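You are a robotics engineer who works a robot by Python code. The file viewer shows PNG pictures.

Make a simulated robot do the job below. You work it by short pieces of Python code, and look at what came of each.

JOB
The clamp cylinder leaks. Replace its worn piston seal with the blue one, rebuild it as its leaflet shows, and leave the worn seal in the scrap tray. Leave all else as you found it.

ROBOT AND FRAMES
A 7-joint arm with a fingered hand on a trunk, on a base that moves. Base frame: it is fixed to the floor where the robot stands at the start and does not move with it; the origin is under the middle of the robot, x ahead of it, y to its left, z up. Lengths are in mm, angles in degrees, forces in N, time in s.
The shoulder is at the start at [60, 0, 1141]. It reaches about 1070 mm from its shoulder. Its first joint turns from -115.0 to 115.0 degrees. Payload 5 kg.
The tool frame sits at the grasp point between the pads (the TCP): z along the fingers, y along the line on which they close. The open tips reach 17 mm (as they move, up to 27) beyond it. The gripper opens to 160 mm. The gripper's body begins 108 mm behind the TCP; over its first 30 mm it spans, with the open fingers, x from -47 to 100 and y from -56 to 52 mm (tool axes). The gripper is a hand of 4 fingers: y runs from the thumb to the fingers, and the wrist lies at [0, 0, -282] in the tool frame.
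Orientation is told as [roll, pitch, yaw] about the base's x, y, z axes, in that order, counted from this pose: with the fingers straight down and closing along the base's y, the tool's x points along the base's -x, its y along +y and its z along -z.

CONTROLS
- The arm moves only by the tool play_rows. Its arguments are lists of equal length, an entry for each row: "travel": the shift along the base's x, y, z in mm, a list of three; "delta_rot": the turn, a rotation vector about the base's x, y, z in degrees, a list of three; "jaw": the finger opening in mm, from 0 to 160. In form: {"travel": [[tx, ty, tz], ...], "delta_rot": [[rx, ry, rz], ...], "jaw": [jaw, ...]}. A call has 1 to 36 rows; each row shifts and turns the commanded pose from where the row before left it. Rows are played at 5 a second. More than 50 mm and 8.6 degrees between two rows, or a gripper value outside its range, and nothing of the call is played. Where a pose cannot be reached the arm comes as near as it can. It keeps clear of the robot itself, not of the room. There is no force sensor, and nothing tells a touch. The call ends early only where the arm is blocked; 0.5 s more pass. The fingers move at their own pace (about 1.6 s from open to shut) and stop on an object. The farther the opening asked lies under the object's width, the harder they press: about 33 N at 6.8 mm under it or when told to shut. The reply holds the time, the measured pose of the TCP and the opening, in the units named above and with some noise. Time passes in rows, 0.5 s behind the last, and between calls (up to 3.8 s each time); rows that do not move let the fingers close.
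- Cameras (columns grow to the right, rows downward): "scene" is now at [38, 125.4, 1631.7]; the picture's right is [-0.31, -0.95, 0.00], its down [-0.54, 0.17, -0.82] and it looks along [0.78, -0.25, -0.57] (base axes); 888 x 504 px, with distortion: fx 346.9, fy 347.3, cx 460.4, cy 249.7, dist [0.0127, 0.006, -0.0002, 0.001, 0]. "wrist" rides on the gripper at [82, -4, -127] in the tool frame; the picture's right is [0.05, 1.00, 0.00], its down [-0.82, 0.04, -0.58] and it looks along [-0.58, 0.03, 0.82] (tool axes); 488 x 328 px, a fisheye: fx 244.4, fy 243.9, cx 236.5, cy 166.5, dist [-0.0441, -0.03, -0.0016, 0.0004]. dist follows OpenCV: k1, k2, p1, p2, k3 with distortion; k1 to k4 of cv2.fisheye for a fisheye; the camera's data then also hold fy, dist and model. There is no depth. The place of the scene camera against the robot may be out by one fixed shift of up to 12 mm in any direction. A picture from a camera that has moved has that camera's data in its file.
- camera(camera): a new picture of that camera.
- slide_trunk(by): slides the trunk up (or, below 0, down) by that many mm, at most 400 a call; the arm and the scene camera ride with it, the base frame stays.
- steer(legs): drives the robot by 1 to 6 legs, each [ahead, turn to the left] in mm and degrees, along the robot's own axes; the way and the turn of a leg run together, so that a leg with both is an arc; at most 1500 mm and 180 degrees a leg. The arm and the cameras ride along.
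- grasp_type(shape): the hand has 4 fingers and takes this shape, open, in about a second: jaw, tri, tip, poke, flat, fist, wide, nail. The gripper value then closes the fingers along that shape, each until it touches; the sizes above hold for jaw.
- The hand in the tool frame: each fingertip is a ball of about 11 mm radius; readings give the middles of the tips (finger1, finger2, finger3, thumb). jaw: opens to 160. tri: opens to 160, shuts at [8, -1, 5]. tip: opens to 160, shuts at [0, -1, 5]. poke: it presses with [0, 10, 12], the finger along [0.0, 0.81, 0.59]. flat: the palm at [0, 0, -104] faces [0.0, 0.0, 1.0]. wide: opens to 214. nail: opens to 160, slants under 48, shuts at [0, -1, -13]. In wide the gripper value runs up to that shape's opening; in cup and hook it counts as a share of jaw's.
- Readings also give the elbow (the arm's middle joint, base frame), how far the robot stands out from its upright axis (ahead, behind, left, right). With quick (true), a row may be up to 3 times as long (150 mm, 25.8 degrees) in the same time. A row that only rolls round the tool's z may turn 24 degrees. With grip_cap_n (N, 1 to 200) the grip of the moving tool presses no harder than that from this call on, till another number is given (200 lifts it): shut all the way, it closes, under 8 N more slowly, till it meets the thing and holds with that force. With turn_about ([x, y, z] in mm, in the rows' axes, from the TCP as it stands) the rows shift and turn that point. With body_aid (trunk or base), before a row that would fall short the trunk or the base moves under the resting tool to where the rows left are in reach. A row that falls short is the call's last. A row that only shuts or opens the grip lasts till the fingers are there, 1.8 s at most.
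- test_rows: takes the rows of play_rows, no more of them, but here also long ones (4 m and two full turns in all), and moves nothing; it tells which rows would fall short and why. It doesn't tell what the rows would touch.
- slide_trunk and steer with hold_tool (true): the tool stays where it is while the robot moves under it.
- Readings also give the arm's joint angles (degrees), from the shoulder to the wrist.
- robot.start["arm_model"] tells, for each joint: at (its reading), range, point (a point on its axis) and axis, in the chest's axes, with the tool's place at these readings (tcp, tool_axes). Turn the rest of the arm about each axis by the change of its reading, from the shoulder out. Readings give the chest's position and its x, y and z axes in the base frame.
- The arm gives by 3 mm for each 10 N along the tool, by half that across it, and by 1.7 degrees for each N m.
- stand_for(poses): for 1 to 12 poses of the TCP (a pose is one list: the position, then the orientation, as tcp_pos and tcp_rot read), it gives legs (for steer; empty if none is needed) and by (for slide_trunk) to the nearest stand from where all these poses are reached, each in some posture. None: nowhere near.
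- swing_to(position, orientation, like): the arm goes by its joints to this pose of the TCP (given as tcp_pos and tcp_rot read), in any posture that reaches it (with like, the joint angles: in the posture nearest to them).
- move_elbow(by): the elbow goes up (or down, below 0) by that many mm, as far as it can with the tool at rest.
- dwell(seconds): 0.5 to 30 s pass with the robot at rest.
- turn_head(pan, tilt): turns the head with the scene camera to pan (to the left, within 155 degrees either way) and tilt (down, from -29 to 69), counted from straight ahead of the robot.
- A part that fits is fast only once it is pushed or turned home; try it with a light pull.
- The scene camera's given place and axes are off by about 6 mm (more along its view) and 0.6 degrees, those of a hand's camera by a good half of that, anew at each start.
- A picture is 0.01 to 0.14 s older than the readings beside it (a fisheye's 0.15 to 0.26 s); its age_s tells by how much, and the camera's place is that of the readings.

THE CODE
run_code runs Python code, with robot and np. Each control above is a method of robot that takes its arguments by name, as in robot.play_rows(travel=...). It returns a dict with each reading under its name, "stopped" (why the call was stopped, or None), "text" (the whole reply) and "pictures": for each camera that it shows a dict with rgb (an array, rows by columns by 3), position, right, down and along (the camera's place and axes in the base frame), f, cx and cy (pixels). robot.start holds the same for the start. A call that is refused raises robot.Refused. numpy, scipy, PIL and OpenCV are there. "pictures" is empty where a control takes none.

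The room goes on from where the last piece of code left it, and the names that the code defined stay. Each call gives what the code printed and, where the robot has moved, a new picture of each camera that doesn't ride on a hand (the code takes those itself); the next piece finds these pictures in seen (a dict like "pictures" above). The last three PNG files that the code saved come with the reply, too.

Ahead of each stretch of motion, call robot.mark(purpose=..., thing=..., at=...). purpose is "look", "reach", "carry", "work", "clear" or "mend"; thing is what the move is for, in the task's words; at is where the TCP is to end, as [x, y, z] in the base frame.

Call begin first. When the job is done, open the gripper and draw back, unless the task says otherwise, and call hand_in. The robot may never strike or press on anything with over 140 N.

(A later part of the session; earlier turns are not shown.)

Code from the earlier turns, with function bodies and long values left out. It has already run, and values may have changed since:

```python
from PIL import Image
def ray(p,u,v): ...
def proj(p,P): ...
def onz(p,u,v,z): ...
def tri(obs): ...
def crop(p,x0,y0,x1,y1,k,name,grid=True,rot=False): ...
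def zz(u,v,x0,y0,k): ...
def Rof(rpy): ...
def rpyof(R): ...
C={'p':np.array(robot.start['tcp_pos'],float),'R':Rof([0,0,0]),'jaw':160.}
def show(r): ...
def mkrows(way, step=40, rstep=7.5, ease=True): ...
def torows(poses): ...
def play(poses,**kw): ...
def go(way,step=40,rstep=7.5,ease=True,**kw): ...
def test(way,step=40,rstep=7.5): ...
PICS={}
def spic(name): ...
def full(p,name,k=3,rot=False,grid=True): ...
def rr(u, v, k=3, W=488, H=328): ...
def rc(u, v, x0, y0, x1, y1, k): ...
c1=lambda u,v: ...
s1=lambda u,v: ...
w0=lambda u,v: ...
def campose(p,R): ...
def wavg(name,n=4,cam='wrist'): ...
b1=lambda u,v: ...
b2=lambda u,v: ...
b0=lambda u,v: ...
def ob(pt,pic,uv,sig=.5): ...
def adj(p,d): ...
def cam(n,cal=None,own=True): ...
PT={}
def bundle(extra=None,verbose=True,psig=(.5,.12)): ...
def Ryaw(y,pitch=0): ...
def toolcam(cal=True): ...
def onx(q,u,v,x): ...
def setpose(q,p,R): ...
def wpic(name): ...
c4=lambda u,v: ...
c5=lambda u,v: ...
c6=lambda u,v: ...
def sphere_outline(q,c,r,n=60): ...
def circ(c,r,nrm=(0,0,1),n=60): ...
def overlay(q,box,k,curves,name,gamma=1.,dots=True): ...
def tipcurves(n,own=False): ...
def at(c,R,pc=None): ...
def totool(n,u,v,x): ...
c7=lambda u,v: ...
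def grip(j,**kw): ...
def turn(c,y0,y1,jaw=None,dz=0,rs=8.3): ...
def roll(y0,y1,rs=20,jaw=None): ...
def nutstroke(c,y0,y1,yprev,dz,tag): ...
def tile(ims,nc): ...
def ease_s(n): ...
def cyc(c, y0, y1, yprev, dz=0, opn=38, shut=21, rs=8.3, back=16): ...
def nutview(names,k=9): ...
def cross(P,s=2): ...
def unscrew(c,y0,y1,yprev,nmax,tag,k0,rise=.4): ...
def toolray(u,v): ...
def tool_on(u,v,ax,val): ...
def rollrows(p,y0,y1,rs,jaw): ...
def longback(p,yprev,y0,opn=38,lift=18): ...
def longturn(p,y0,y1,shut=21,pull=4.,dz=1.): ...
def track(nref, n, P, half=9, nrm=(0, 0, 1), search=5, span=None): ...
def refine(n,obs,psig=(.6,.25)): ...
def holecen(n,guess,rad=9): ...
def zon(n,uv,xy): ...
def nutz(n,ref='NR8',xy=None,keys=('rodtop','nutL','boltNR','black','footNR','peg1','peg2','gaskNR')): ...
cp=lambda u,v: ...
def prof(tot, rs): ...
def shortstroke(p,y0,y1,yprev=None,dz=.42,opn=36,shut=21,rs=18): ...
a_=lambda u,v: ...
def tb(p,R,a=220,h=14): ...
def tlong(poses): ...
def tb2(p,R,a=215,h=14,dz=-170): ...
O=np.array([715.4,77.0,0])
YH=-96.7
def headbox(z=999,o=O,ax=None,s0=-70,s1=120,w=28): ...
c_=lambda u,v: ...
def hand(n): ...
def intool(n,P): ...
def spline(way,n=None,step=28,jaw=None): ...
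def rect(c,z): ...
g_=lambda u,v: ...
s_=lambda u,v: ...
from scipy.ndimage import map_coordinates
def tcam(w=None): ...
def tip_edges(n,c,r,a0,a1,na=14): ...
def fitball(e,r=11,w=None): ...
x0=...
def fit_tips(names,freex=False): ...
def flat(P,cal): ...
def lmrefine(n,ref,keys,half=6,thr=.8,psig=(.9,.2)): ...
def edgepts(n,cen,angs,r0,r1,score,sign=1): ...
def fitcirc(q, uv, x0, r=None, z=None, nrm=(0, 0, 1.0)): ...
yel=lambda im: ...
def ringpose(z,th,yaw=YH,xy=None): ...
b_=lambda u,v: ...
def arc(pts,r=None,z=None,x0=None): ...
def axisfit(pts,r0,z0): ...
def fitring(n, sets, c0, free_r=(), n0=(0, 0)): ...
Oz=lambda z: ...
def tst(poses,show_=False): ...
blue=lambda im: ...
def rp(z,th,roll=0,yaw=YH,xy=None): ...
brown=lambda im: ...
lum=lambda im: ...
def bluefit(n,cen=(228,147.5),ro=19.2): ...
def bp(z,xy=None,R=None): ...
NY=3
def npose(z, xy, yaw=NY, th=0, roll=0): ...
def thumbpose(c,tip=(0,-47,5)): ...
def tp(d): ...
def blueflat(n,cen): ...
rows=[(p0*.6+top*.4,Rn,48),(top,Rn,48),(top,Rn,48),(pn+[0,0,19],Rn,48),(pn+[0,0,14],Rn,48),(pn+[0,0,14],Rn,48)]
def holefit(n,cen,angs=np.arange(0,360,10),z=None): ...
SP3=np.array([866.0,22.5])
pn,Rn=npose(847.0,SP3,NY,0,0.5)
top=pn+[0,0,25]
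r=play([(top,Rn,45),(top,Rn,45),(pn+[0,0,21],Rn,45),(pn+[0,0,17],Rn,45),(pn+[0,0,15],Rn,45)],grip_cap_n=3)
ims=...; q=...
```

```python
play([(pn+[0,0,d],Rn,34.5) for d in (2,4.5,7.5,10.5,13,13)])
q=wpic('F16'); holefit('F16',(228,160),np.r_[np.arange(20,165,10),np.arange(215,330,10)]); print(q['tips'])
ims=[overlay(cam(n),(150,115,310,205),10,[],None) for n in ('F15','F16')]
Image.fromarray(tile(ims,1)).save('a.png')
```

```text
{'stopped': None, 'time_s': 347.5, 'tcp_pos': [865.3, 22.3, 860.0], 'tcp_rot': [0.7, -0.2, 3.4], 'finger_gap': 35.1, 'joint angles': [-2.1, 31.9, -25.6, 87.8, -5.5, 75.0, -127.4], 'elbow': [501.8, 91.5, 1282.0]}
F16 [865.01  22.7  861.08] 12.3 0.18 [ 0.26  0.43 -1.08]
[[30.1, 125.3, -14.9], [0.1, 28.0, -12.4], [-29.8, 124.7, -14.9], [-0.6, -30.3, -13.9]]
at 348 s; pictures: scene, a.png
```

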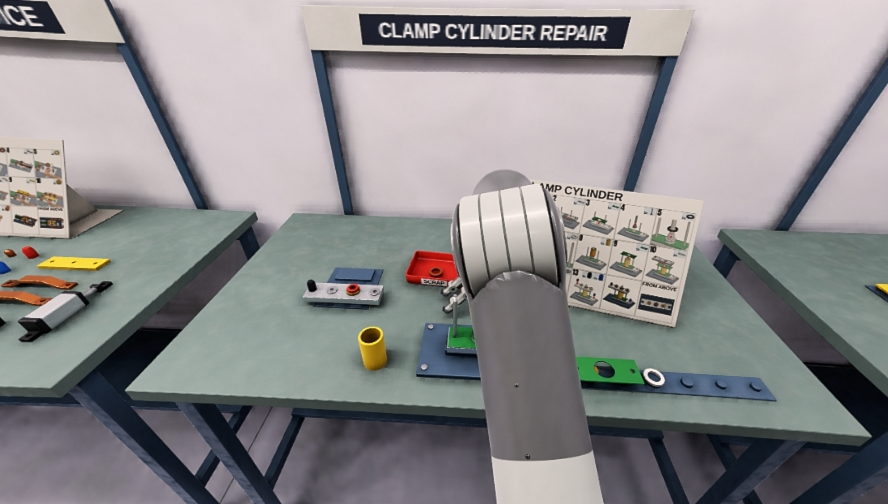

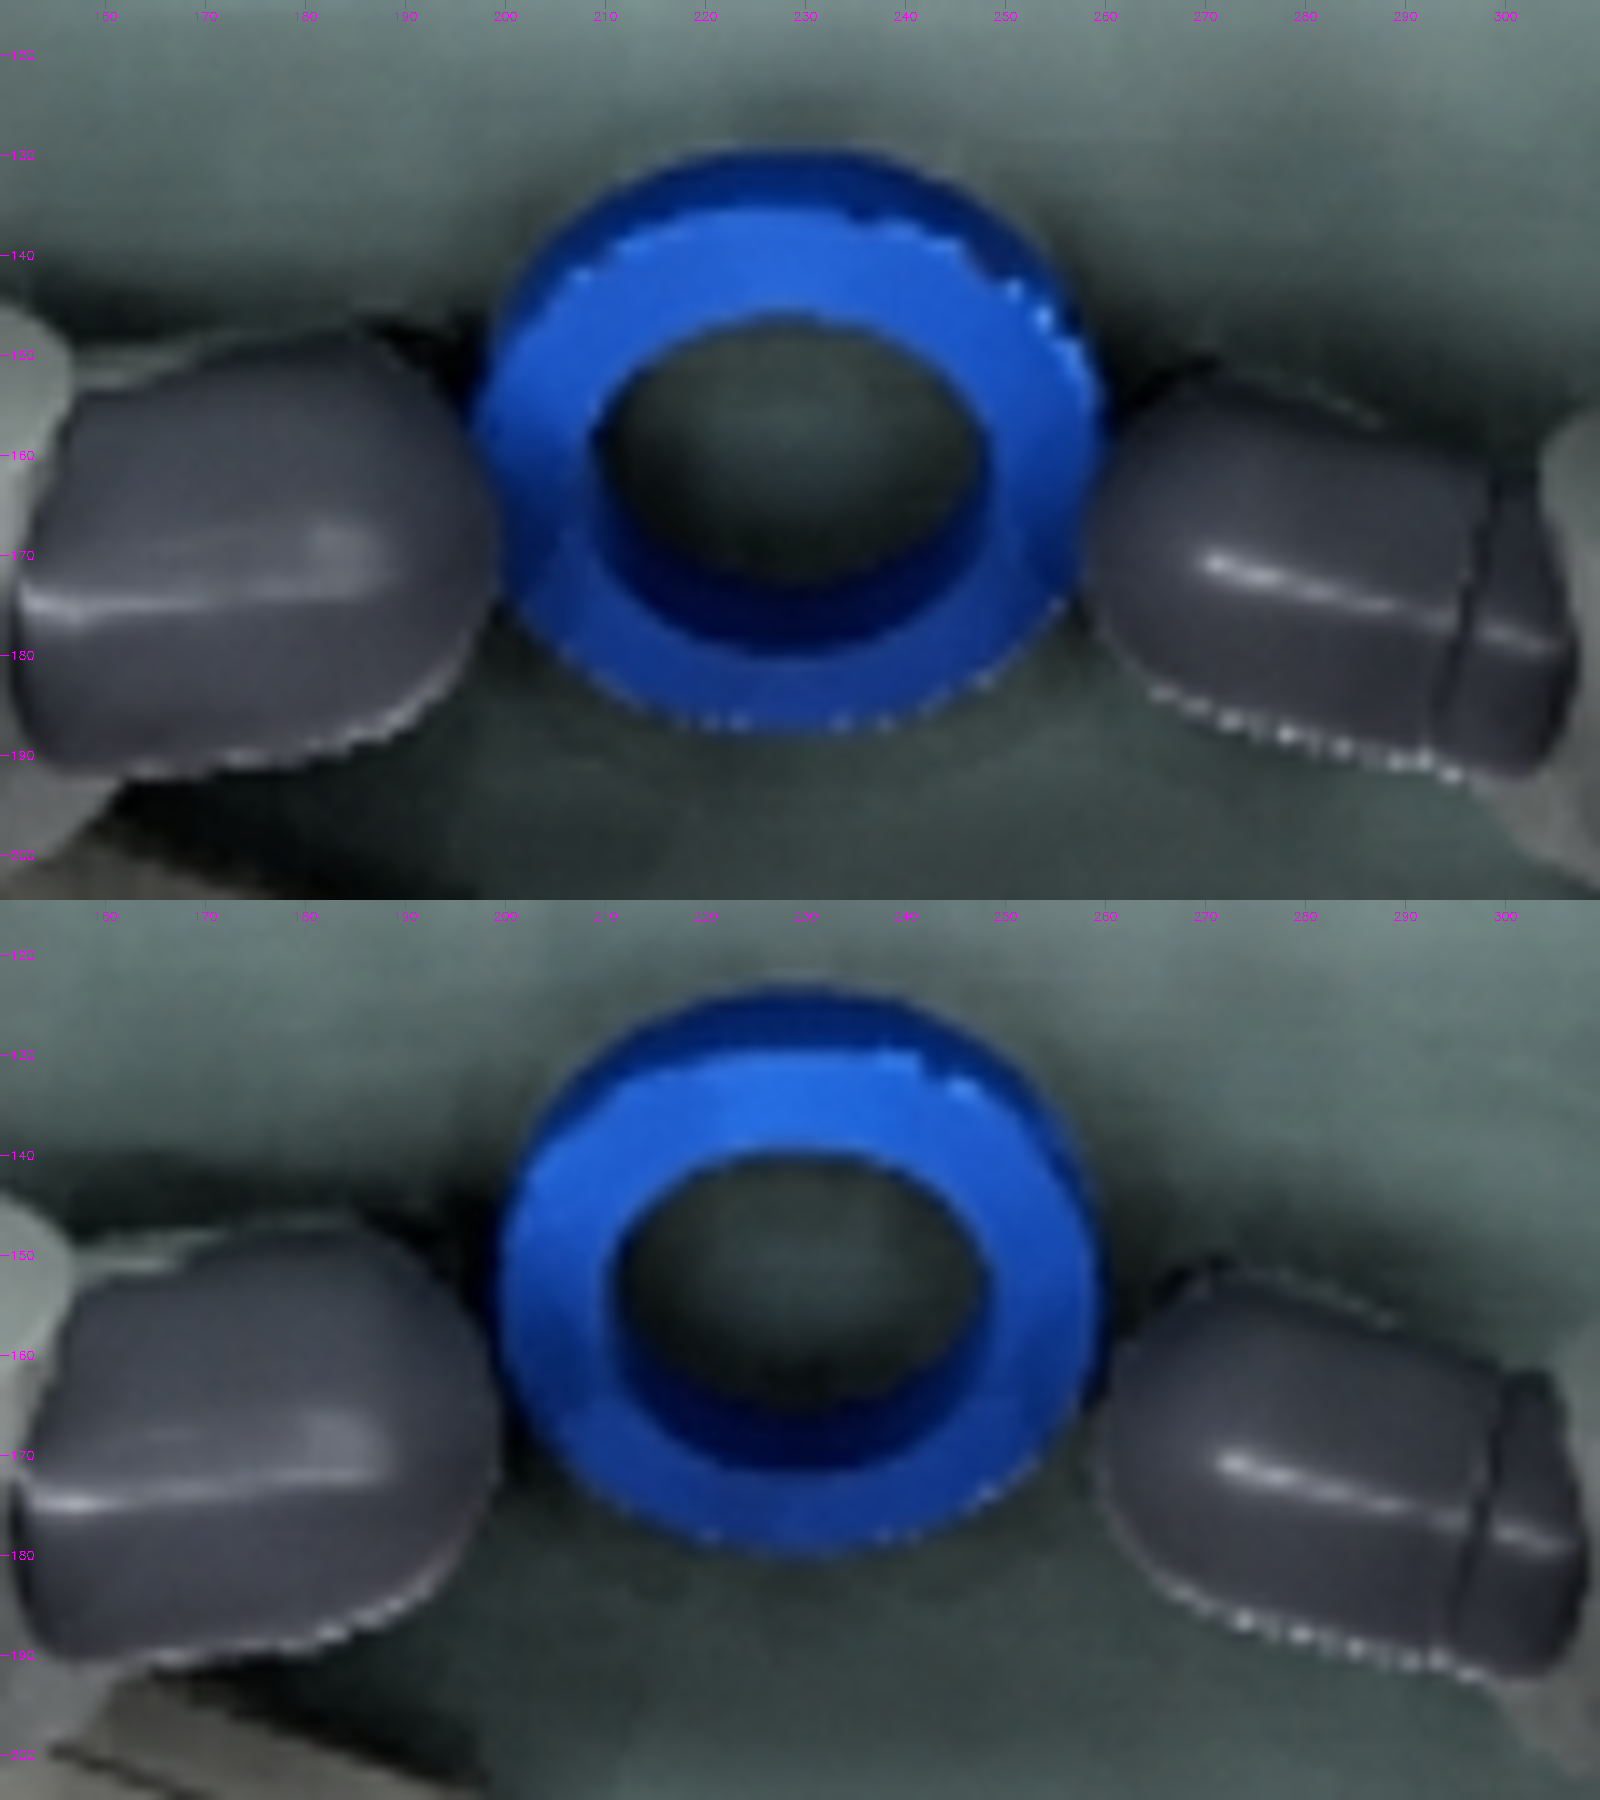

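```python
def edge_from(n,vs,u0,u1):
    img=PICS[n]['rgb'].astype(float); g=img[:,:,0]+img[:,:,2]-2*img[:,:,1]; out=[]
    for v in vs:
        s=np.arange(u0,u1,.1); val=map_coordinates(g,[np.full_like(s,v),s],order=3); val=np.convolve(val,np.ones(15)/15,'same'); d=np.gradient(val)[10:-10]; i=np.argmin(d)+10
        out.append(onz(cam(n),s[i],v,850.3))
    return np.array(out)
for n,vs,u0,u1 in (('E5',range(10,130,20),92,125),('K0',range(10,130,20),84,140),('R6',range(10,130,20),112,145),('E0',range(10,130,20),112,145)):
    print(n,edge_from(n,vs,u0,u1)[:,:2].round(1).tolist())
s=cam('SR6'); print([onz(s,u,v,850.3).round(0).tolist() for u,v in ((125,391),(300,400),(400,406.5),(500,412.5),(870,438))])
for k in ('plateNL','plateNR','plateFR','boltNL','boltFL'): print(k,PT[k].round(1))
print('plateFL',onz(cam('F2'),404,99,860).round(1),onz(cam('F1'),411,60,860).round(1))
full(PICS['B8'],'a.png',3)
```

```text
E5 [[597.1, 179.8], [594.6, 155.9], [591.4, 132.4], [588.2, 108.1], [586.1, 82.3], [583.2, 54.7]]
K0 [[595.0, 167.5], [593.3, 142.9], [590.2, 118.4], [587.0, 92.4], [585.1, 63.8], [581.4, 32.2]]
R6 [[559.8, -163.7], [558.4, -179.7], [556.5, -195.3], [554.7, -211.2], [553.1, -227.7], [551.2, -245.1]]
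E0 [[536.3, -362.6], [534.1, -379.1], [532.3, -395.7], [530.3, -412.8], [528.1, -430.9], [526.2, -450.3]]
[[659.0, 772.0, 850.0], [621.0, 432.0, 850.0], [598.0, 240.0, 850.0], [578.0, 52.0, 850.0], [512.0, -587.0, 850.0]]
plateNL [662.  213.3 859.3]
plateNR [632.8 -44.2 860.7]
plateFR [770.1 -58.4 863.2]
boltNL [673.4 197.2 865.5]
boltFL [783.4 185.9 865.2]
plateFL [797.3 199.7 860. ] [797. 199. 860.]
at 348 s; pictures: a.png
```

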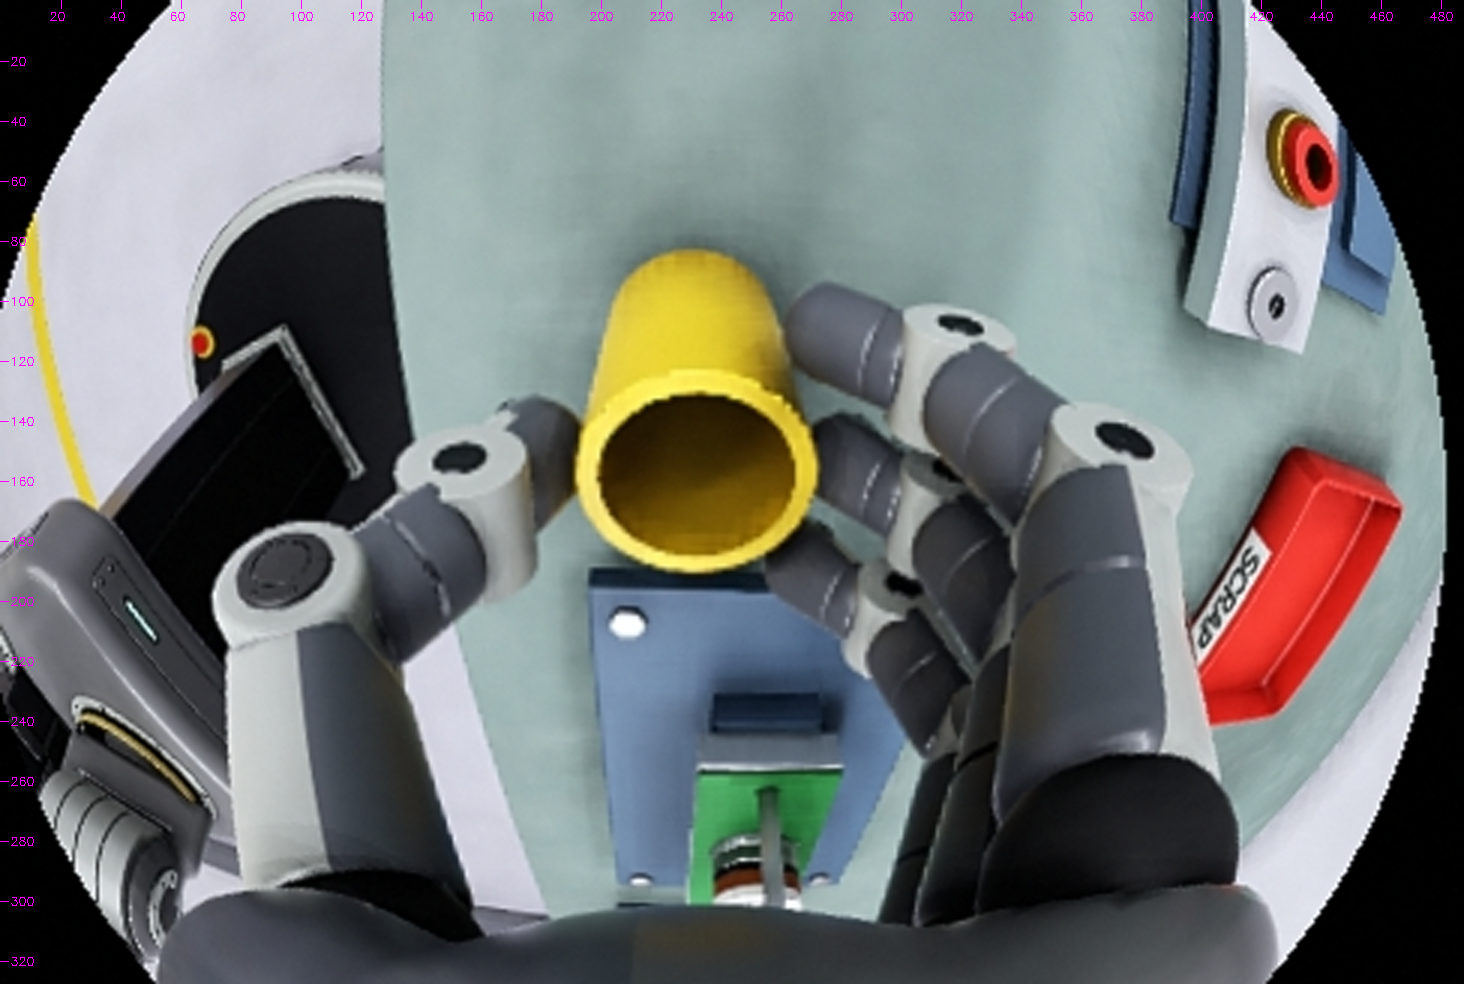

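```python
def handballs(gap=72,droop=False):
    g=gap/2
    B=[((0,-g-12.5,4),13),((0,-g-21,-17),16),((0,-g*.5-50,-57),21),((0,-45,-105),25),((0,g+11,6.5),11),((0,g+24,-13),14),((0,g*.45+50,-52),14),((0,0,-160),56),((82,-4,-127),26),((50,0,-140),25)]
    for sx in (30,-30):
        B+= [((sx,98,3.5),11),((sx,92,-18),14),((sx,73,-57),14),((sx,40,-100),18)] if droop else [((sx,124,-14),11),((sx,112,-34),14),((sx,85,-66),14),((sx,45,-100),18)]
    return np.array([b[0] for b in B],float),np.array([b[1] for b in B],float)
def d_cyl(P,c,r,zt):
    dr=np.hypot(P[:,0]-c[0],P[:,1]-c[1])-r; dz=P[:,2]-zt
    return np.hypot(np.maximum(dr,0),np.maximum(dz,0))+np.minimum(np.maximum(dr,dz),0)
def d_box(P,c,ang,hx,hy,zt):
    ca,sa=np.cos(np.radians(ang)),np.sin(np.radians(ang)); X=P[:,0]-c[0];Y=P[:,1]-c[1]
    d=np.stack([np.abs(X*ca+Y*sa)-hx,np.abs(-X*sa+Y*ca)-hy,P[:,2]-zt],1)
    return np.linalg.norm(np.maximum(d,0),axis=1)+np.minimum(d.max(1),0)
def d_leaf(P):
    n=np.array([-.935*.895,.355*.895,.446]); e=np.array([-.355,-.935,0]); D=P-[912.4,1.9,851]
    dn=D@n; de=np.maximum(-(D@e),0); return np.hypot(np.maximum(dn,0),de)
OBST={'barrel':lambda P:d_cyl(P,(704,301),24.5,930),'rod':lambda P:d_cyl(P,O,8,1039),'tieL':lambda P:d_cyl(P,PT['tieL'],4,1016),'tieR':lambda P:d_cyl(P,PT['tieR'],4,1016),
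 'plate':lambda P:d_box(P,(715.3,77.5),-6.3,68.5,130,860.3),'foot':lambda P:d_box(P,(713,52),-6.3,28,96,898),'tray':lambda P:d_box(P,(1002,165),-12.7,59,81,879),
 'head':lambda P:d_box(P,(903.3,407.7),-6.7,28,95,880),'leaf':d_leaf,'boltNL':lambda P:d_cyl(P,PT['boltNL'],9,866),'boltFL':lambda P:d_cyl(P,PT['boltFL'],9,866)}
def clearance(rows,droop=False,skip=()):
    out={}
    for i,(p,R,j) in enumerate(rows):
        B,r=handballs(max(j,30),droop); P=p+B@R.T
        for k,f in OBST.items():
            if k in skip: continue
            d=f(P)-r; m=d.argmin()
            if k not in out or d[m]<out[k][0]: out[k]=(round(float(d[m]),1),i,int(m))
    return out
TT=np.array([-0.3,-48.7,3.8]); TZ=865.0
def tpose(x,y,yaw,roll,z=TZ,th=0):
    R=rp(900,th,roll,yaw)[1]; return np.array([x,y,z])-R@TT,R,72
sav=dict(C)
a=tpose(865.7,22.9,3,5); C['p'],C['R'],C['jaw']=a
w=[tpose(857,90,-22,12),tpose(847,170,-50,14),tpose(827,224,-75,13),tpose(790,242,-92,11),tpose(720,243.5,YH,10),tpose(648,239,YH,10)]
# interpolate the thumb tip's own path so that it stays at one height
def thumbpath(start,w,step=20):
    from scipy.interpolate import PchipInterpolator
    K=np.array([start]+w,float); L=np.r_[0,np.cumsum(np.maximum(np.linalg.norm(np.diff(K[:,:2],axis=0),axis=1),np.abs(np.diff(K[:,2]))*step/7))]
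    n=int(np.ceil(L[-1]/step))+3; wt=np.ones(n)
    for i,f in enumerate((.2,.5,.8)): wt[i]=f; wt[-1-i]=f
    cs=PchipInterpolator(L,K); return [tpose(*cs(s)) for s in np.cumsum(wt)/wt.sum()*L[-1]]
drag=thumbpath((865.7,22.9,3,5),[(857,90,-22,12),(847,170,-50,14),(827,224,-75,13),(790,242,-92,11),(720,243.5,YH,10),(648,239,YH,10)])
C.update(sav)
print(len(drag),clearance(drag))
pre=[(C['p']+[0,2,8],C['R'],40),(C['p']+[0,10,22],C['R'],52),(C['p']+[0,25,31],rp(900,0,2,3)[1],66),tpose(865.7,18,3,4,884),tpose(865.7,22.9,3,5,880),tpose(865.7,22.9,3,5,880)]
print([r[0].round(0).tolist() for r in pre],clearance(pre))
print(tst(pre+[a]+drag[::2]+[drag[-1],tpose(612,236,YH,10)],True))
```

```text
24 {'barrel': (8.6, 17, 2), 'rod': (34.0, 1, 8), 'tieL': (34.8, 4, 8), 'tieR': (49.4, 0, 8), 'plate': (13.8, 21, 0), 'foot': (50.4, 9, 2), 'tray': (25.5, 15, 14), 'head': (39.7, 7, 10), 'leaf': (41.2, 0, 0), 'boltNL': (22.9, 21, 0), 'boltFL': (23.9, 11, 1)}
[[866.0, 25.0, 866.0], [866.0, 33.0, 880.0], [866.0, 48.0, 889.0], [863.0, 66.0, 891.0], [863.0, 71.0, 888.0], [863.0, 71.0, 888.0]] {'barrel': (128.8, 5, 10), 'rod': (37.0, 4, 8), 'tieL': (70.0, 5, 8), 'tieR': (44.3, 1, 8), 'plate': (31.9, 0, 10), 'foot': (65.5, 0, 11), 'tray': (35.3, 0, 15), 'head': (112.0, 5, 14), 'leaf': (26.1, 0, 0), 'boltNL': (140.6, 4, 10), 'boltFL': (42.7, 0, 10)}
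every row is in reach
fingertips at the last pose, as now bent (base frame): [[781.0, 248.0, 914.0], [684.0, 228.0, 894.0], [775.0, 188.0, 914.0], [626.0, 234.0, 886.0]]
at 348 s; pictures: scene
```

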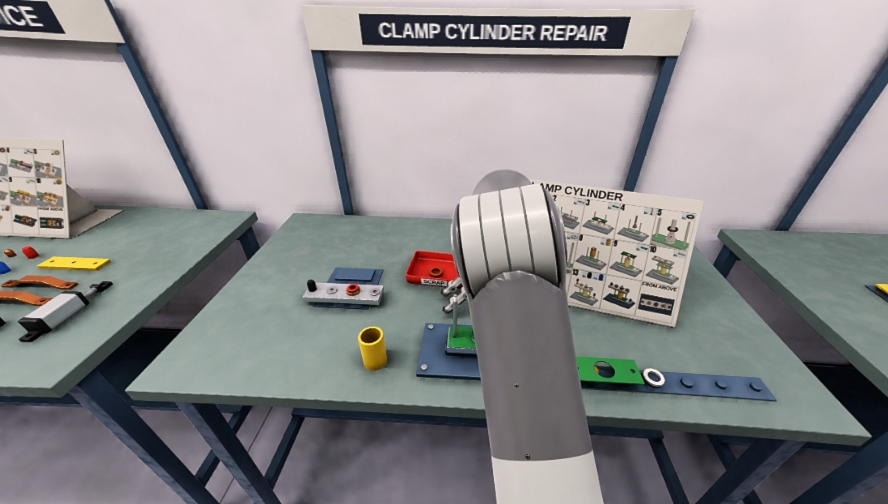

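```python
robot.mark(purpose='mend',thing='blue seal',at=tpose(617,236,YH,10)[0].round(1).tolist())
play(pre); q=wpic('F17'); print(q['tips'])
c=holefit('F17',(165,131),np.arange(-10,190,12),z=857.6); p,R=hand('F17'); print('thumb',(p+R@TT).round(1),C['p'])
crop(q,110,90,220,190,10,'a.png')
```

```text
{'stopped': None, 'time_s': 349.1, 'tcp_pos': [862.5, 71.2, 889.1], 'tcp_rot': [5.1, 0.1, 3.4], 'finger_gap': 72.4, 'joint angles': [-4.4, 30.0, -25.1, 86.0, -4.2, 80.5, -127.3], 'elbow': [494.5, 97.7, 1288.5]}
[[30.1, 125.3, -14.9], [-0.3, 46.5, 5.8], [-29.8, 124.7, -14.9], [-0.2, -49.0, 4.8]]
F17 [-175092.49   31486.05     857.6 ] 178739.88 3.57 [173781.86  41599.58   4048.8 ]
thumb [865.6  23.1 881. ] [862.87868212  71.00175539 888.03002452]
at 349 s; pictures: scene, a.png
```

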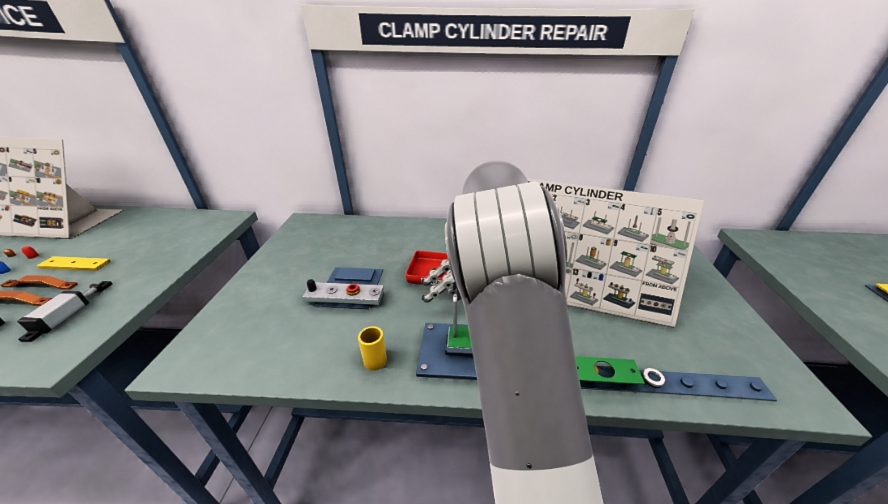

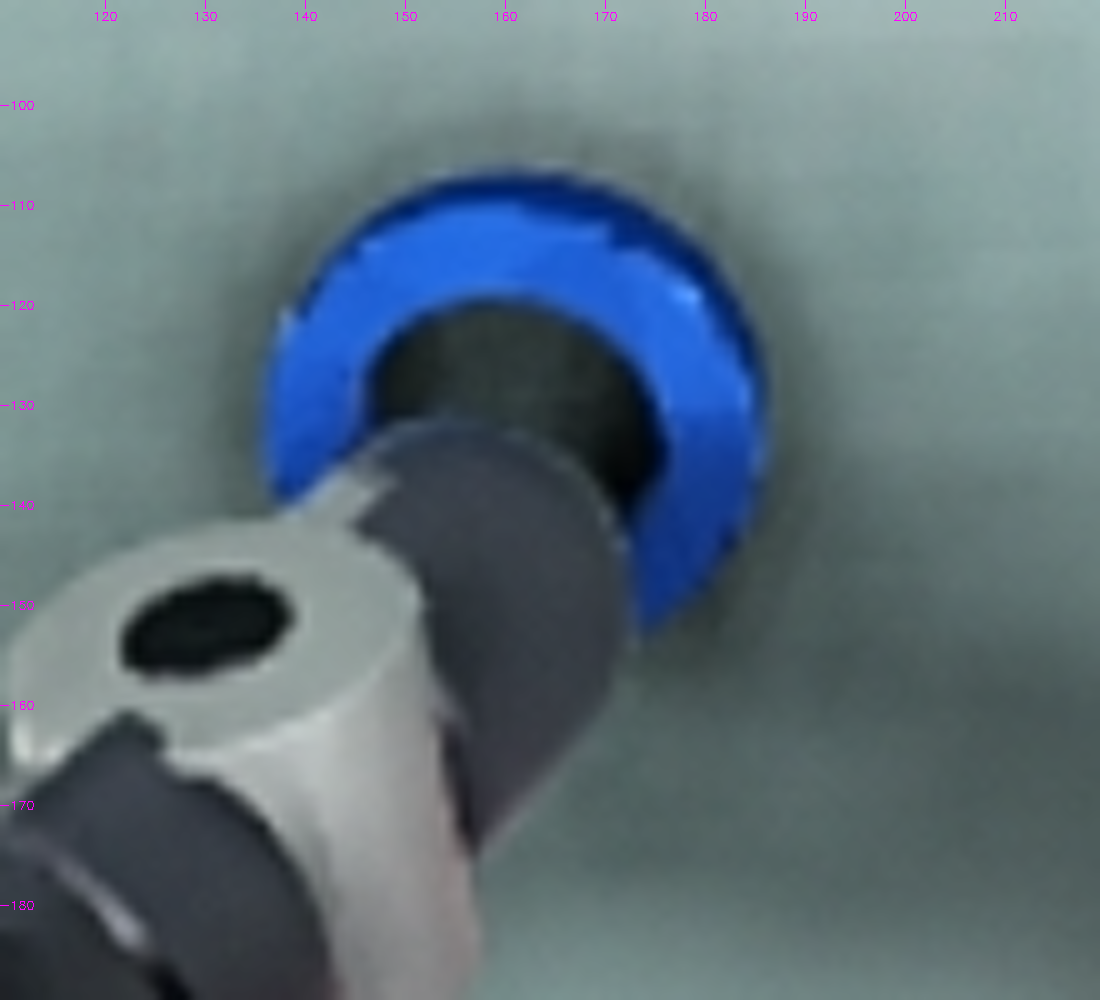

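```python
c=holefit('F17',(160.7,132.5),np.arange(-10,185,12),z=857.6)
p,R=hand('F17'); d=c[:2]-(p+R@TT)[:2]; print(d)
assert np.linalg.norm(d)<4
x0,y0=np.array([865.7,22.9])+d
sav=dict(C)
dragA=thumbpath((x0,y0,3,5),[(857,90,-22,11),(847,170,-50,13),(827,223,-75,12),(795,239,-90,11),(770,241,YH,10)],step=20)
rows=[tpose(x0,y0,3,5,z) for z in (874,868,865)]+dragA+[dragA[-1]]
print(clearance(rows))
play(rows); q=wpic('F18'); print(q['tips'],C['p']); full(q,'a.png',3)
```

```text
F17 [-96526.81  10279.66    857.6 ] 97921.89 4.13 [96612.26 15885.3   1618.64]
[-97392.45208716  10256.52766312]
Traceback (most recent call last):
  File "code126", line 3, in <module>
    assert np.linalg.norm(d)<4
           ^^^^^^^^^^^^^^^^^^^
AssertionError
at 349 s; pictures: none, as the robot has not moved
```

```python
def holefit(n,cen,angs=np.arange(0,360,10),z=None,z0=None):
    ei=edgepts(n,cen,angs,9,24,lambda im: im[:,:,2],1); p,R=hand(n); g=onz(cam(n),*cen,z if z is not None else (z0 if z0 is not None else p[2]))
    c,r_,e=fitcirc(cam(n),ei,g,r=12.3) if z is None else fitcirc(cam(n),ei,[g[0],g[1],12.3],z=z)
    print(n,c,r_,e,intool(n,c).round(2)); return c
c=holefit('F17',(160.7,132.5),np.arange(-10,185,12),z=857.6)
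p,R=hand('F17'); d=c[:2]-(p+R@TT)[:2]; print(d)
assert np.linalg.norm(d)<4
x0,y0=np.array([865.7,22.9])+d
dragA=thumbpath((x0,y0,3,5),[(857,90,-22,11),(847,170,-50,13),(827,223,-75,12),(795,239,-90,11),(770,241,YH,10)],step=20)
rows=[tpose(x0,y0,3,5,z) for z in (874,868,865)]+dragA+[dragA[-1]]
print(clearance(rows))
play(rows); q=wpic('F18'); print(q['tips'],C['p']); full(q,'a.png',3)
```

```text
F17 [865.52  22.22 857.6 ] 12.2 0.2 [ -0.16 -51.68  27.01]
[-0.12208716 -0.91233688]
{'barrel': (21.7, 21, 2), 'rod': (34.0, 4, 8), 'tieL': (35.6, 7, 8), 'tieR': (46.9, 0, 8), 'plate': (19.0, 14, 1), 'foot': (51.4, 12, 2), 'tray': (24.3, 18, 14), 'head': (36.9, 10, 10), 'leaf': (39.1, 2, 0), 'boltNL': (71.0, 20, 2), 'boltFL': (23.7, 14, 1)}
{'stopped': None, 'time_s': 353.8, 'tcp_pos': [816.5, 236.3, 878.3], 'tcp_rot': [10.2, -0.1, -96.0], 'finger_gap': 72.2, 'joint angles': [-49.6, 30.8, -55.1, 99.3, 8.9, 63.9, -10.4], 'elbow': [396.4, 222.1, 1292.4]}
[[30.1, 125.3, -14.9], [-0.3, 46.5, 5.8], [-29.8, 124.7, -14.9], [-0.3, -48.3, 4.1]] [817.01224557 235.7793933  877.19893571]
at 354 s; pictures: scene, a.png
```

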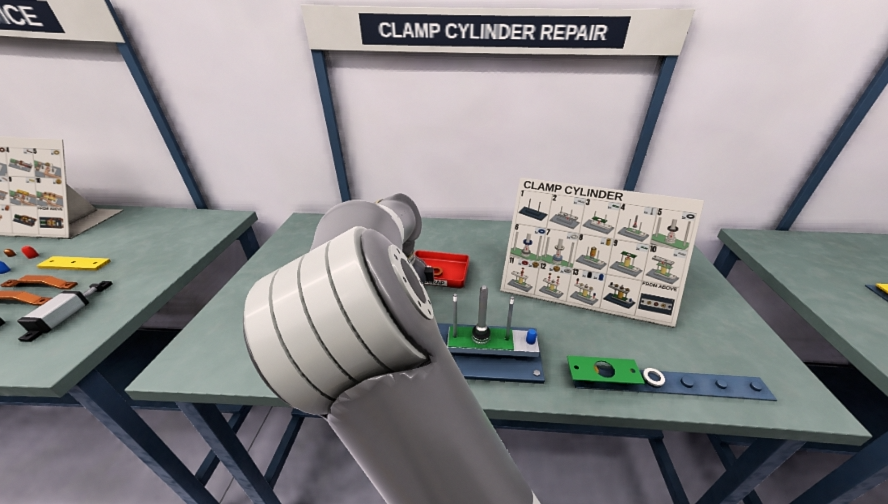

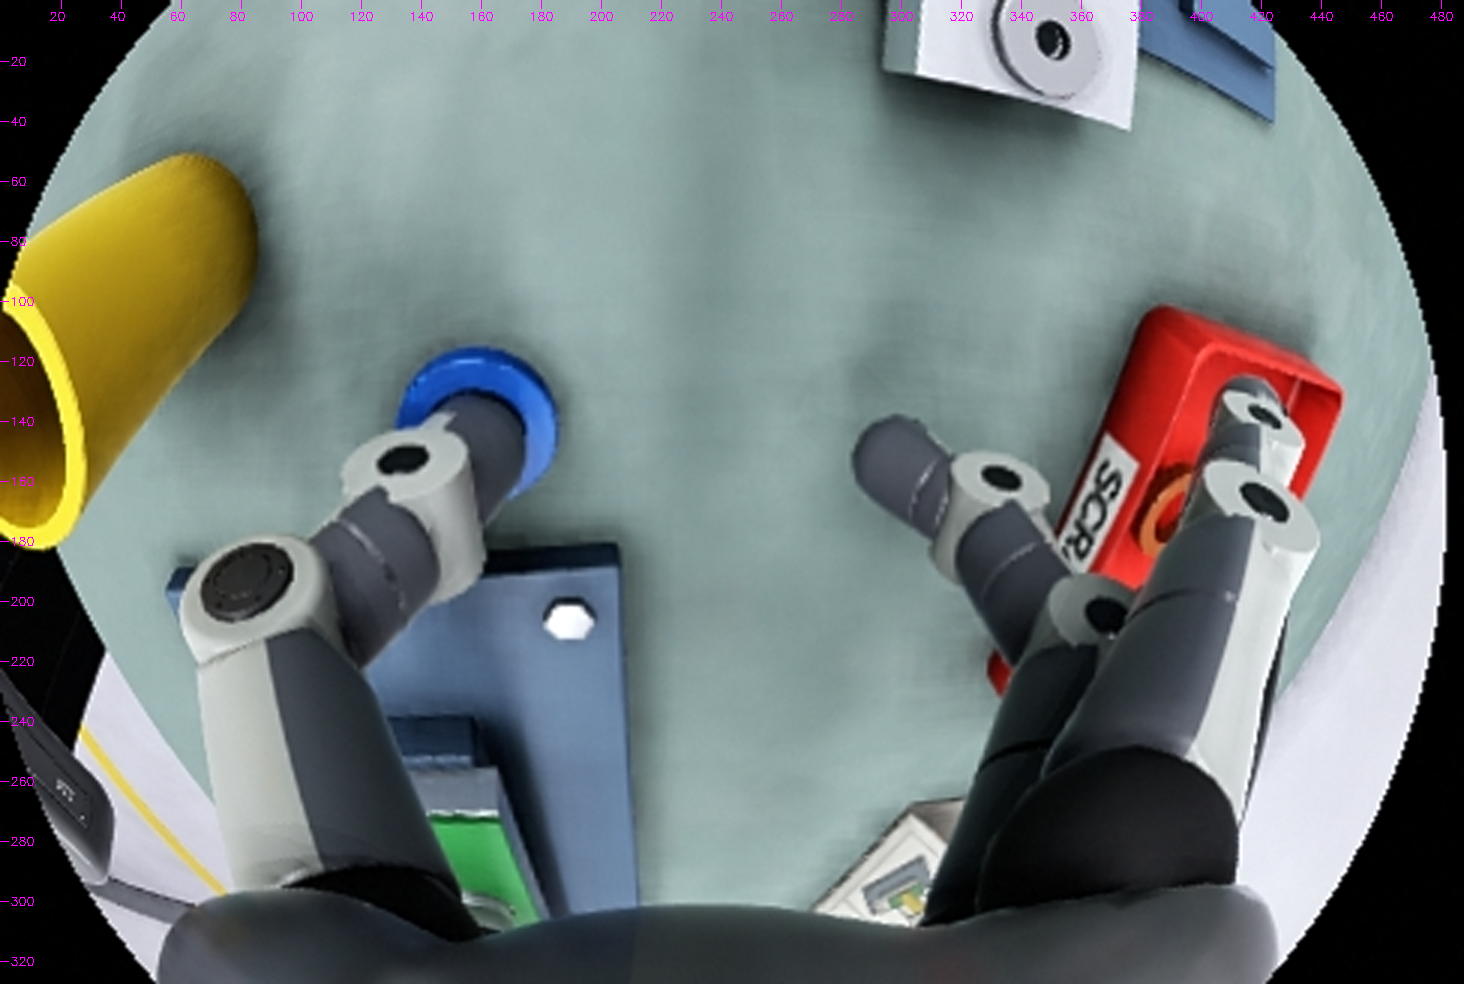

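```python
q=cam('F18'); print('barrel rim',[onz(q,u,v,929.5).round(0).tolist() for u,v in ((28,150),(26,168),(15,182),(15,108))],'plate',onz(q,206,188,860).round(1),onz(q,55,197,860).round(1))
dragB=thumbpath((770,241,YH,10),[(720,241,YH,10),(665,239.5,YH,10),(640,237.5,YH,10)],step=20)
print(clearance(dragB))
play(dragB+[dragB[-1]]); q=wpic('F19'); print(q['tips'],C['p']); full(q,'a.png',3)
```

```text
barrel rim [[725.0, 291.0, 930.0], [717.0, 283.0, 930.0], [701.0, 277.0, 930.0], [725.0, 312.0, 930.0]] plate [798.6 196.9 860. ] [659.  210.7 860. ]
{'barrel': (11.4, 2, 2), 'rod': (96.4, 9, 17), 'tieL': (46.5, 8, 17), 'tieR': (154.8, 9, 17), 'plate': (13.5, 7, 0), 'foot': (52.5, 9, 15), 'tray': (27.3, 0, 14), 'head': (56.2, 1, 10), 'leaf': (187.0, 0, 14), 'boltNL': (21.0, 6, 0), 'boltFL': (26.2, 5, 4)}
{'stopped': None, 'time_s': 356.2, 'tcp_pos': [686.6, 233.7, 876.6], 'tcp_rot': [10.2, 0.0, -95.9], 'finger_gap': 72.2, 'joint angles': [-78.4, 12.9, -70.1, 120.8, -4.5, 53.9, 9.3], 'elbow': [304.2, 140.1, 1343.8]}
[[30.1, 125.3, -14.9], [-0.3, 46.5, 5.8], [-29.8, 124.7, -14.9], [-0.3, -48.3, 4.1]] [687.01224557 232.2793933  877.19893571]
at 356 s; pictures: scene, a.png
```

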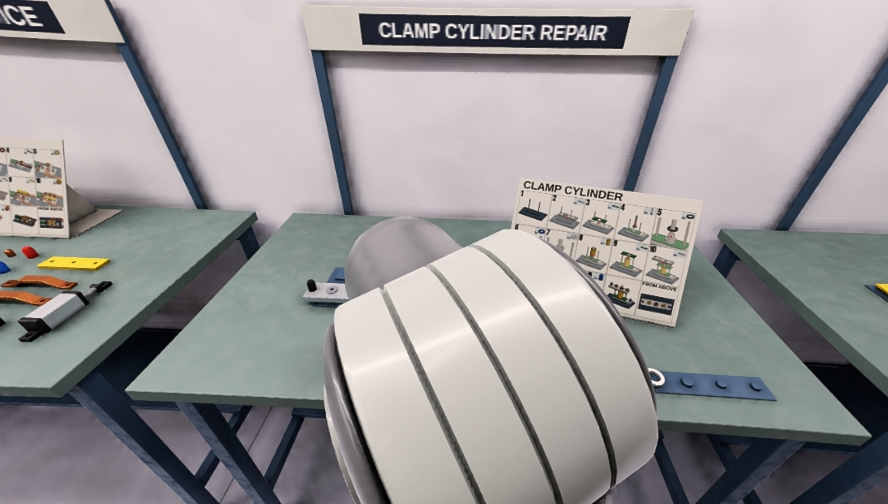

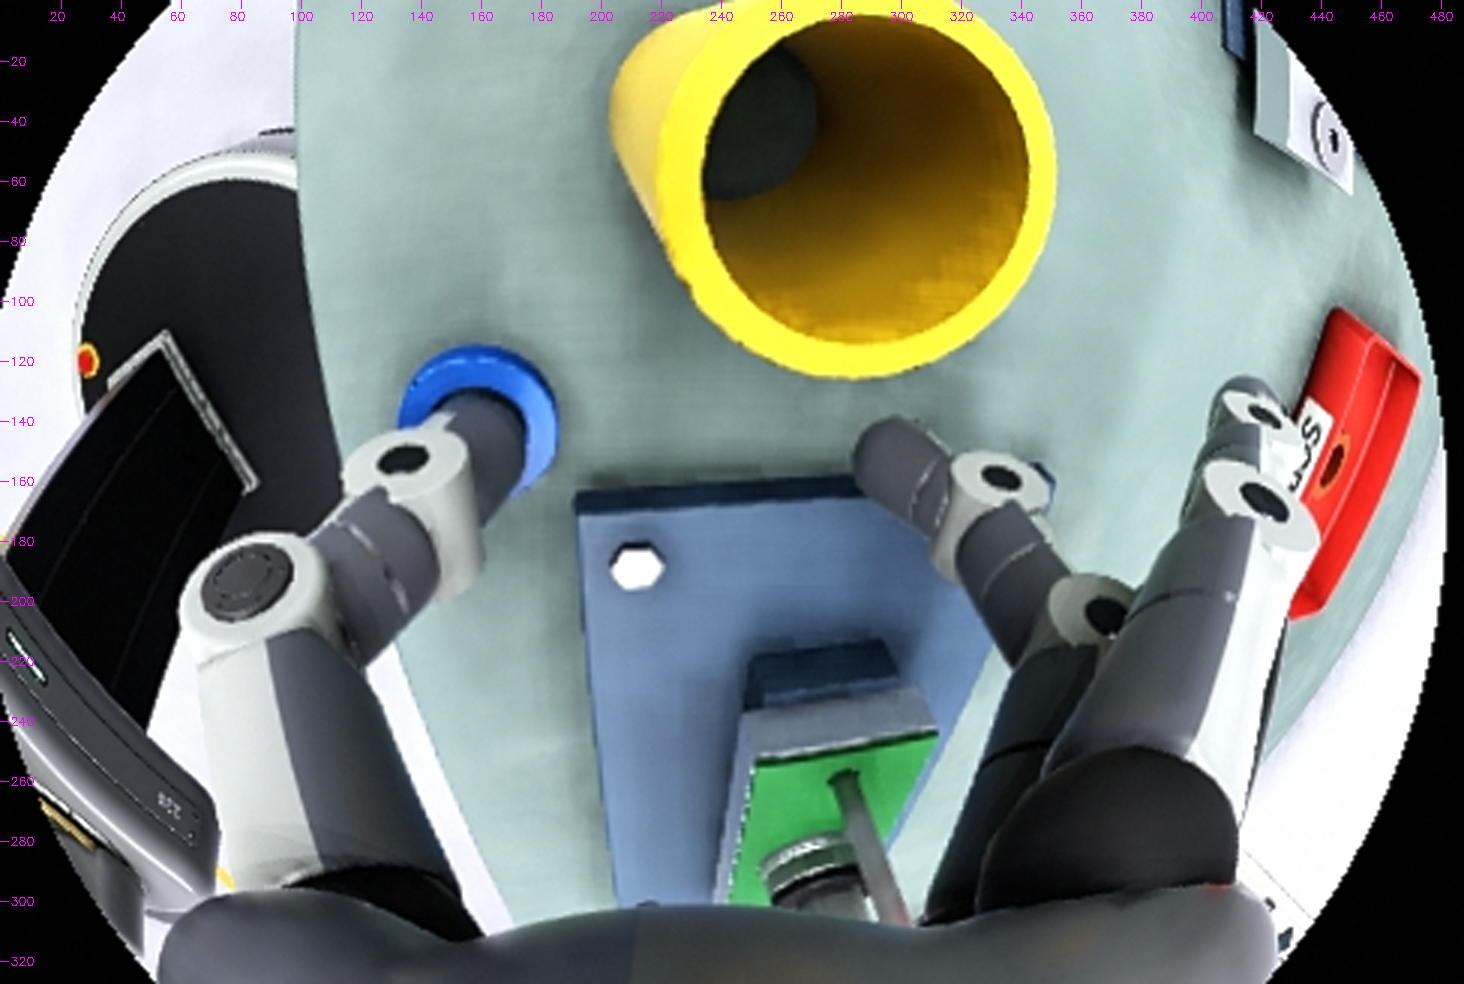

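```python
q=cam('F19')
E=edge_from('F19',range(70,150,10),94,120); print(E[:,:2].round(1).tolist()); ke=np.polyfit(E[:,1],E[:,0],1); print(ke,np.polyval(ke,236))
eo=edgepts('F19',(159.5,141.5),np.arange(-40,170,10),20,32,blue,-1); print(fitcirc(q,eo,[641,238,19],z=857.4),fitcirc(q,eo,[641,238,19],z=852))
yel=lambda im: im[:,:,1]
eb=edgepts('F19',(288,60),np.arange(0,360,12),44,59,yel,1); print(fitcirc(q,eb,[704,301,929],r=20),fitcirc(q,eb,[704,301,20],z=930))
print('plate corner',onz(q,192.5,171.5,860.3).round(1),'bolt',onz(q,212,189,865.7).round(1),[onz(q,u,189,865.7).round(1) for u in (203,221)])
crop(q,95,100,230,205,11,'a.png')
```

```text
[[609.7, 298.6], [609.3, 291.4], [608.3, 284.3], [607.8, 276.9], [606.6, 269.6], [605.7, 261.9], [604.6, 254.1], [603.7, 245.9]]
[1.17998865e-01 5.74758942e+02] 602.6066740645929
(array([641.92, 241.48, 857.4 ]), 19.16, np.float64(0.7)) (array([640.82, 238.6 , 852.  ]), 19.86, np.float64(0.73))
(array([704.24, 303.17, 928.92]), 20.0, np.float64(0.07)) (array([703.77, 303.41, 930.  ]), 19.71, np.float64(0.06))
plate corner [661.1 213.7 860.3] bolt [673.2 198.9 865.7] [array([666.6, 200.3, 865.7]), array([679.9, 197.5, 865.7])]
at 356 s; pictures: a.png
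```

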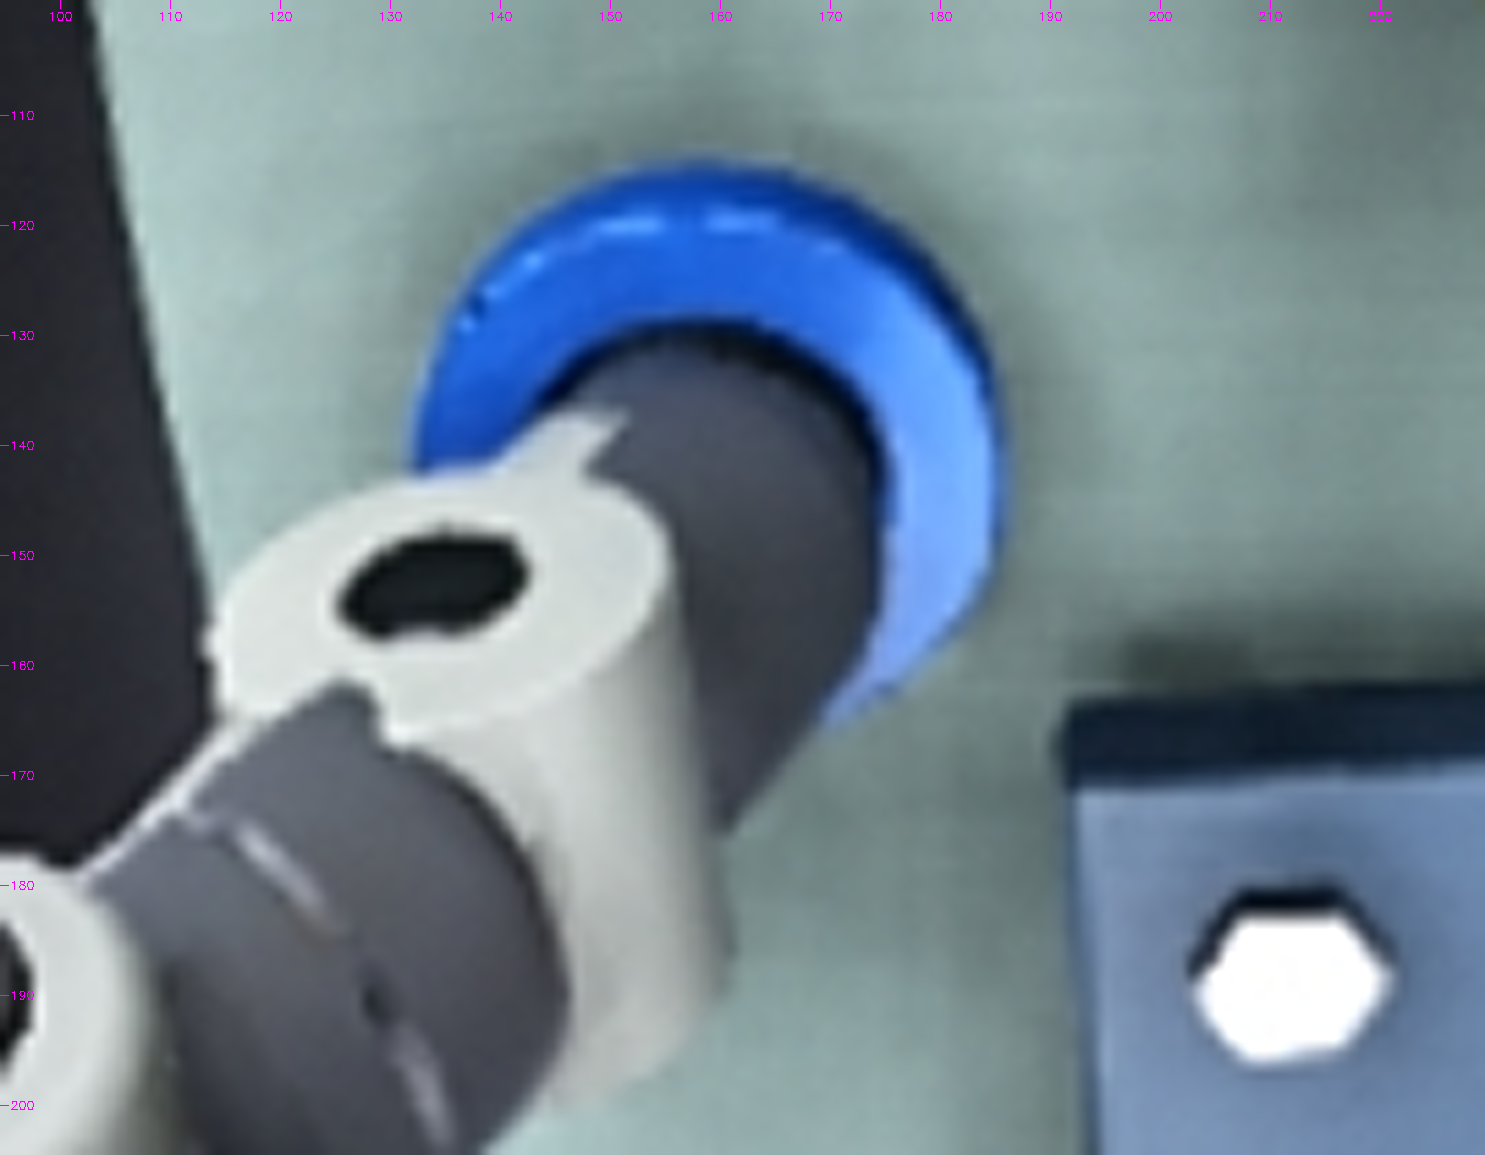

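```python
dragC=thumbpath((640,237.5,YH,10),[(626,232.5,YH,10.5),(613.8,229.5,YH,11)],step=9)
RE=np.array([616.0,230.0]); ROLL=12
def epose(z,xy=None,jaw=46,roll=None,th=0):
    # z: height of finger2's ball centre; xy: the seal's centre
    R=rp(900,th,ROLL if roll is None else roll)[1]; mid=np.array([0,-0.3,5.2]); c=np.array([*(RE if xy is None else xy),z])
    f=np.array([0,28.,6.3]); dz=(R@(f-mid))[2]
    return c-[0,0,dz]-R@mid,R,jaw
up=[tpose(614.3,229.6,YH,11,z) for z in (869,877,885)]
appr=[epose(901,RE+[30,-3],110),epose(896,RE+[15,-1.5],70),epose(889,RE+[4,0],48),epose(882,RE,46),epose(879,RE,46),epose(879,RE,46)]
print(clearance(dragC+up+appr+[epose(861)]),clearance([epose(861,jaw=34)],droop=True))
print(tst(dragC+up+appr+[epose(861)],True))
play(dragC+[dragC[-1]]); q=wpic('F20')
play(up)
r=robot.grasp_type(shape='tip'); C['jaw']=160.
play(appr,grip_cap_n=200); q=wpic('F21'); print(q['tips'],C['p'])
ims=[overlay(cam(n),(90,80,330,215),7,[],None) for n in ('F20','F21')]
Image.fromarray(tile(ims,1)).save('a.png')
```

```text
{'barrel': (16.5, 16, 12), 'rod': (87.9, 6, 16), 'tieL': (36.9, 6, 16), 'tieR': (146.6, 6, 16), 'plate': (5.9, 16, 4), 'foot': (28.6, 16, 14), 'tray': (135.0, 0, 14), 'head': (83.9, 0, 10), 'leaf': (213.5, 0, 14), 'boltNL': (14.9, 16, 5), 'boltFL': (36.3, 1, 14)} {'barrel': (12.7, 0, 11), 'rod': (92.7, 0, 15), 'tieL': (44.1, 0, 14), 'tieR': (150.2, 0, 15), 'plate': (7.0, 0, 14), 'foot': (25.8, 0, 15), 'tray': (222.4, 0, 14), 'head': (153.5, 0, 10), 'leaf': (252.6, 0, 14), 'boltNL': (17.2, 0, 5), 'boltFL': (56.9, 0, 14)}
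every row is in reach
fingertips at the last pose, as now bent (base frame): [[736.0, 247.0, 902.0], [660.0, 225.0, 865.0], [729.0, 188.0, 903.0], [568.0, 235.0, 848.0]]
{'stopped': None, 'time_s': 357.9, 'tcp_pos': [659.6, 224.4, 876.8], 'tcp_rot': [11.2, 0.0, -96.4], 'finger_gap': 72.2, 'joint angles': [-95.6, 4.5, -82.4, 125.9, -16.0, 51.5, 22.2], 'elbow': [293.8, 88.5, 1353.8]}
{'stopped': None, 'time_s': 359.0, 'tcp_pos': [660.2, 224.4, 898.2], 'tcp_rot': [11.2, 0.0, -96.4], 'finger_gap': 72.2, 'joint angles': [-91.2, -3.0, -74.2, 124.2, -27.9, 56.4, 30.2], 'elbow': [311.4, 42.6, 1358.1]}
{'stopped': None, 'time_s': 361.6, 'tcp_pos': [613.3, 229.5, 880.3], 'tcp_rot': [12.3, -0.4, -96.5], 'finger_gap': 71.7, 'joint angles': [-83.4, -9.6, -58.4, 131.7, -38.3, 55.1, 45.8], 'elbow': [311.0, -2.5, 1359.3]}
[[30.1, 125.3, -14.9], [0.3, 38.0, 6.4], [-29.8, 124.7, -14.9], [-0.1, -55.9, 4.2]] [615.21768294 230.09190113 879.34080254]
at 362 s; pictures: scene, a.png
```

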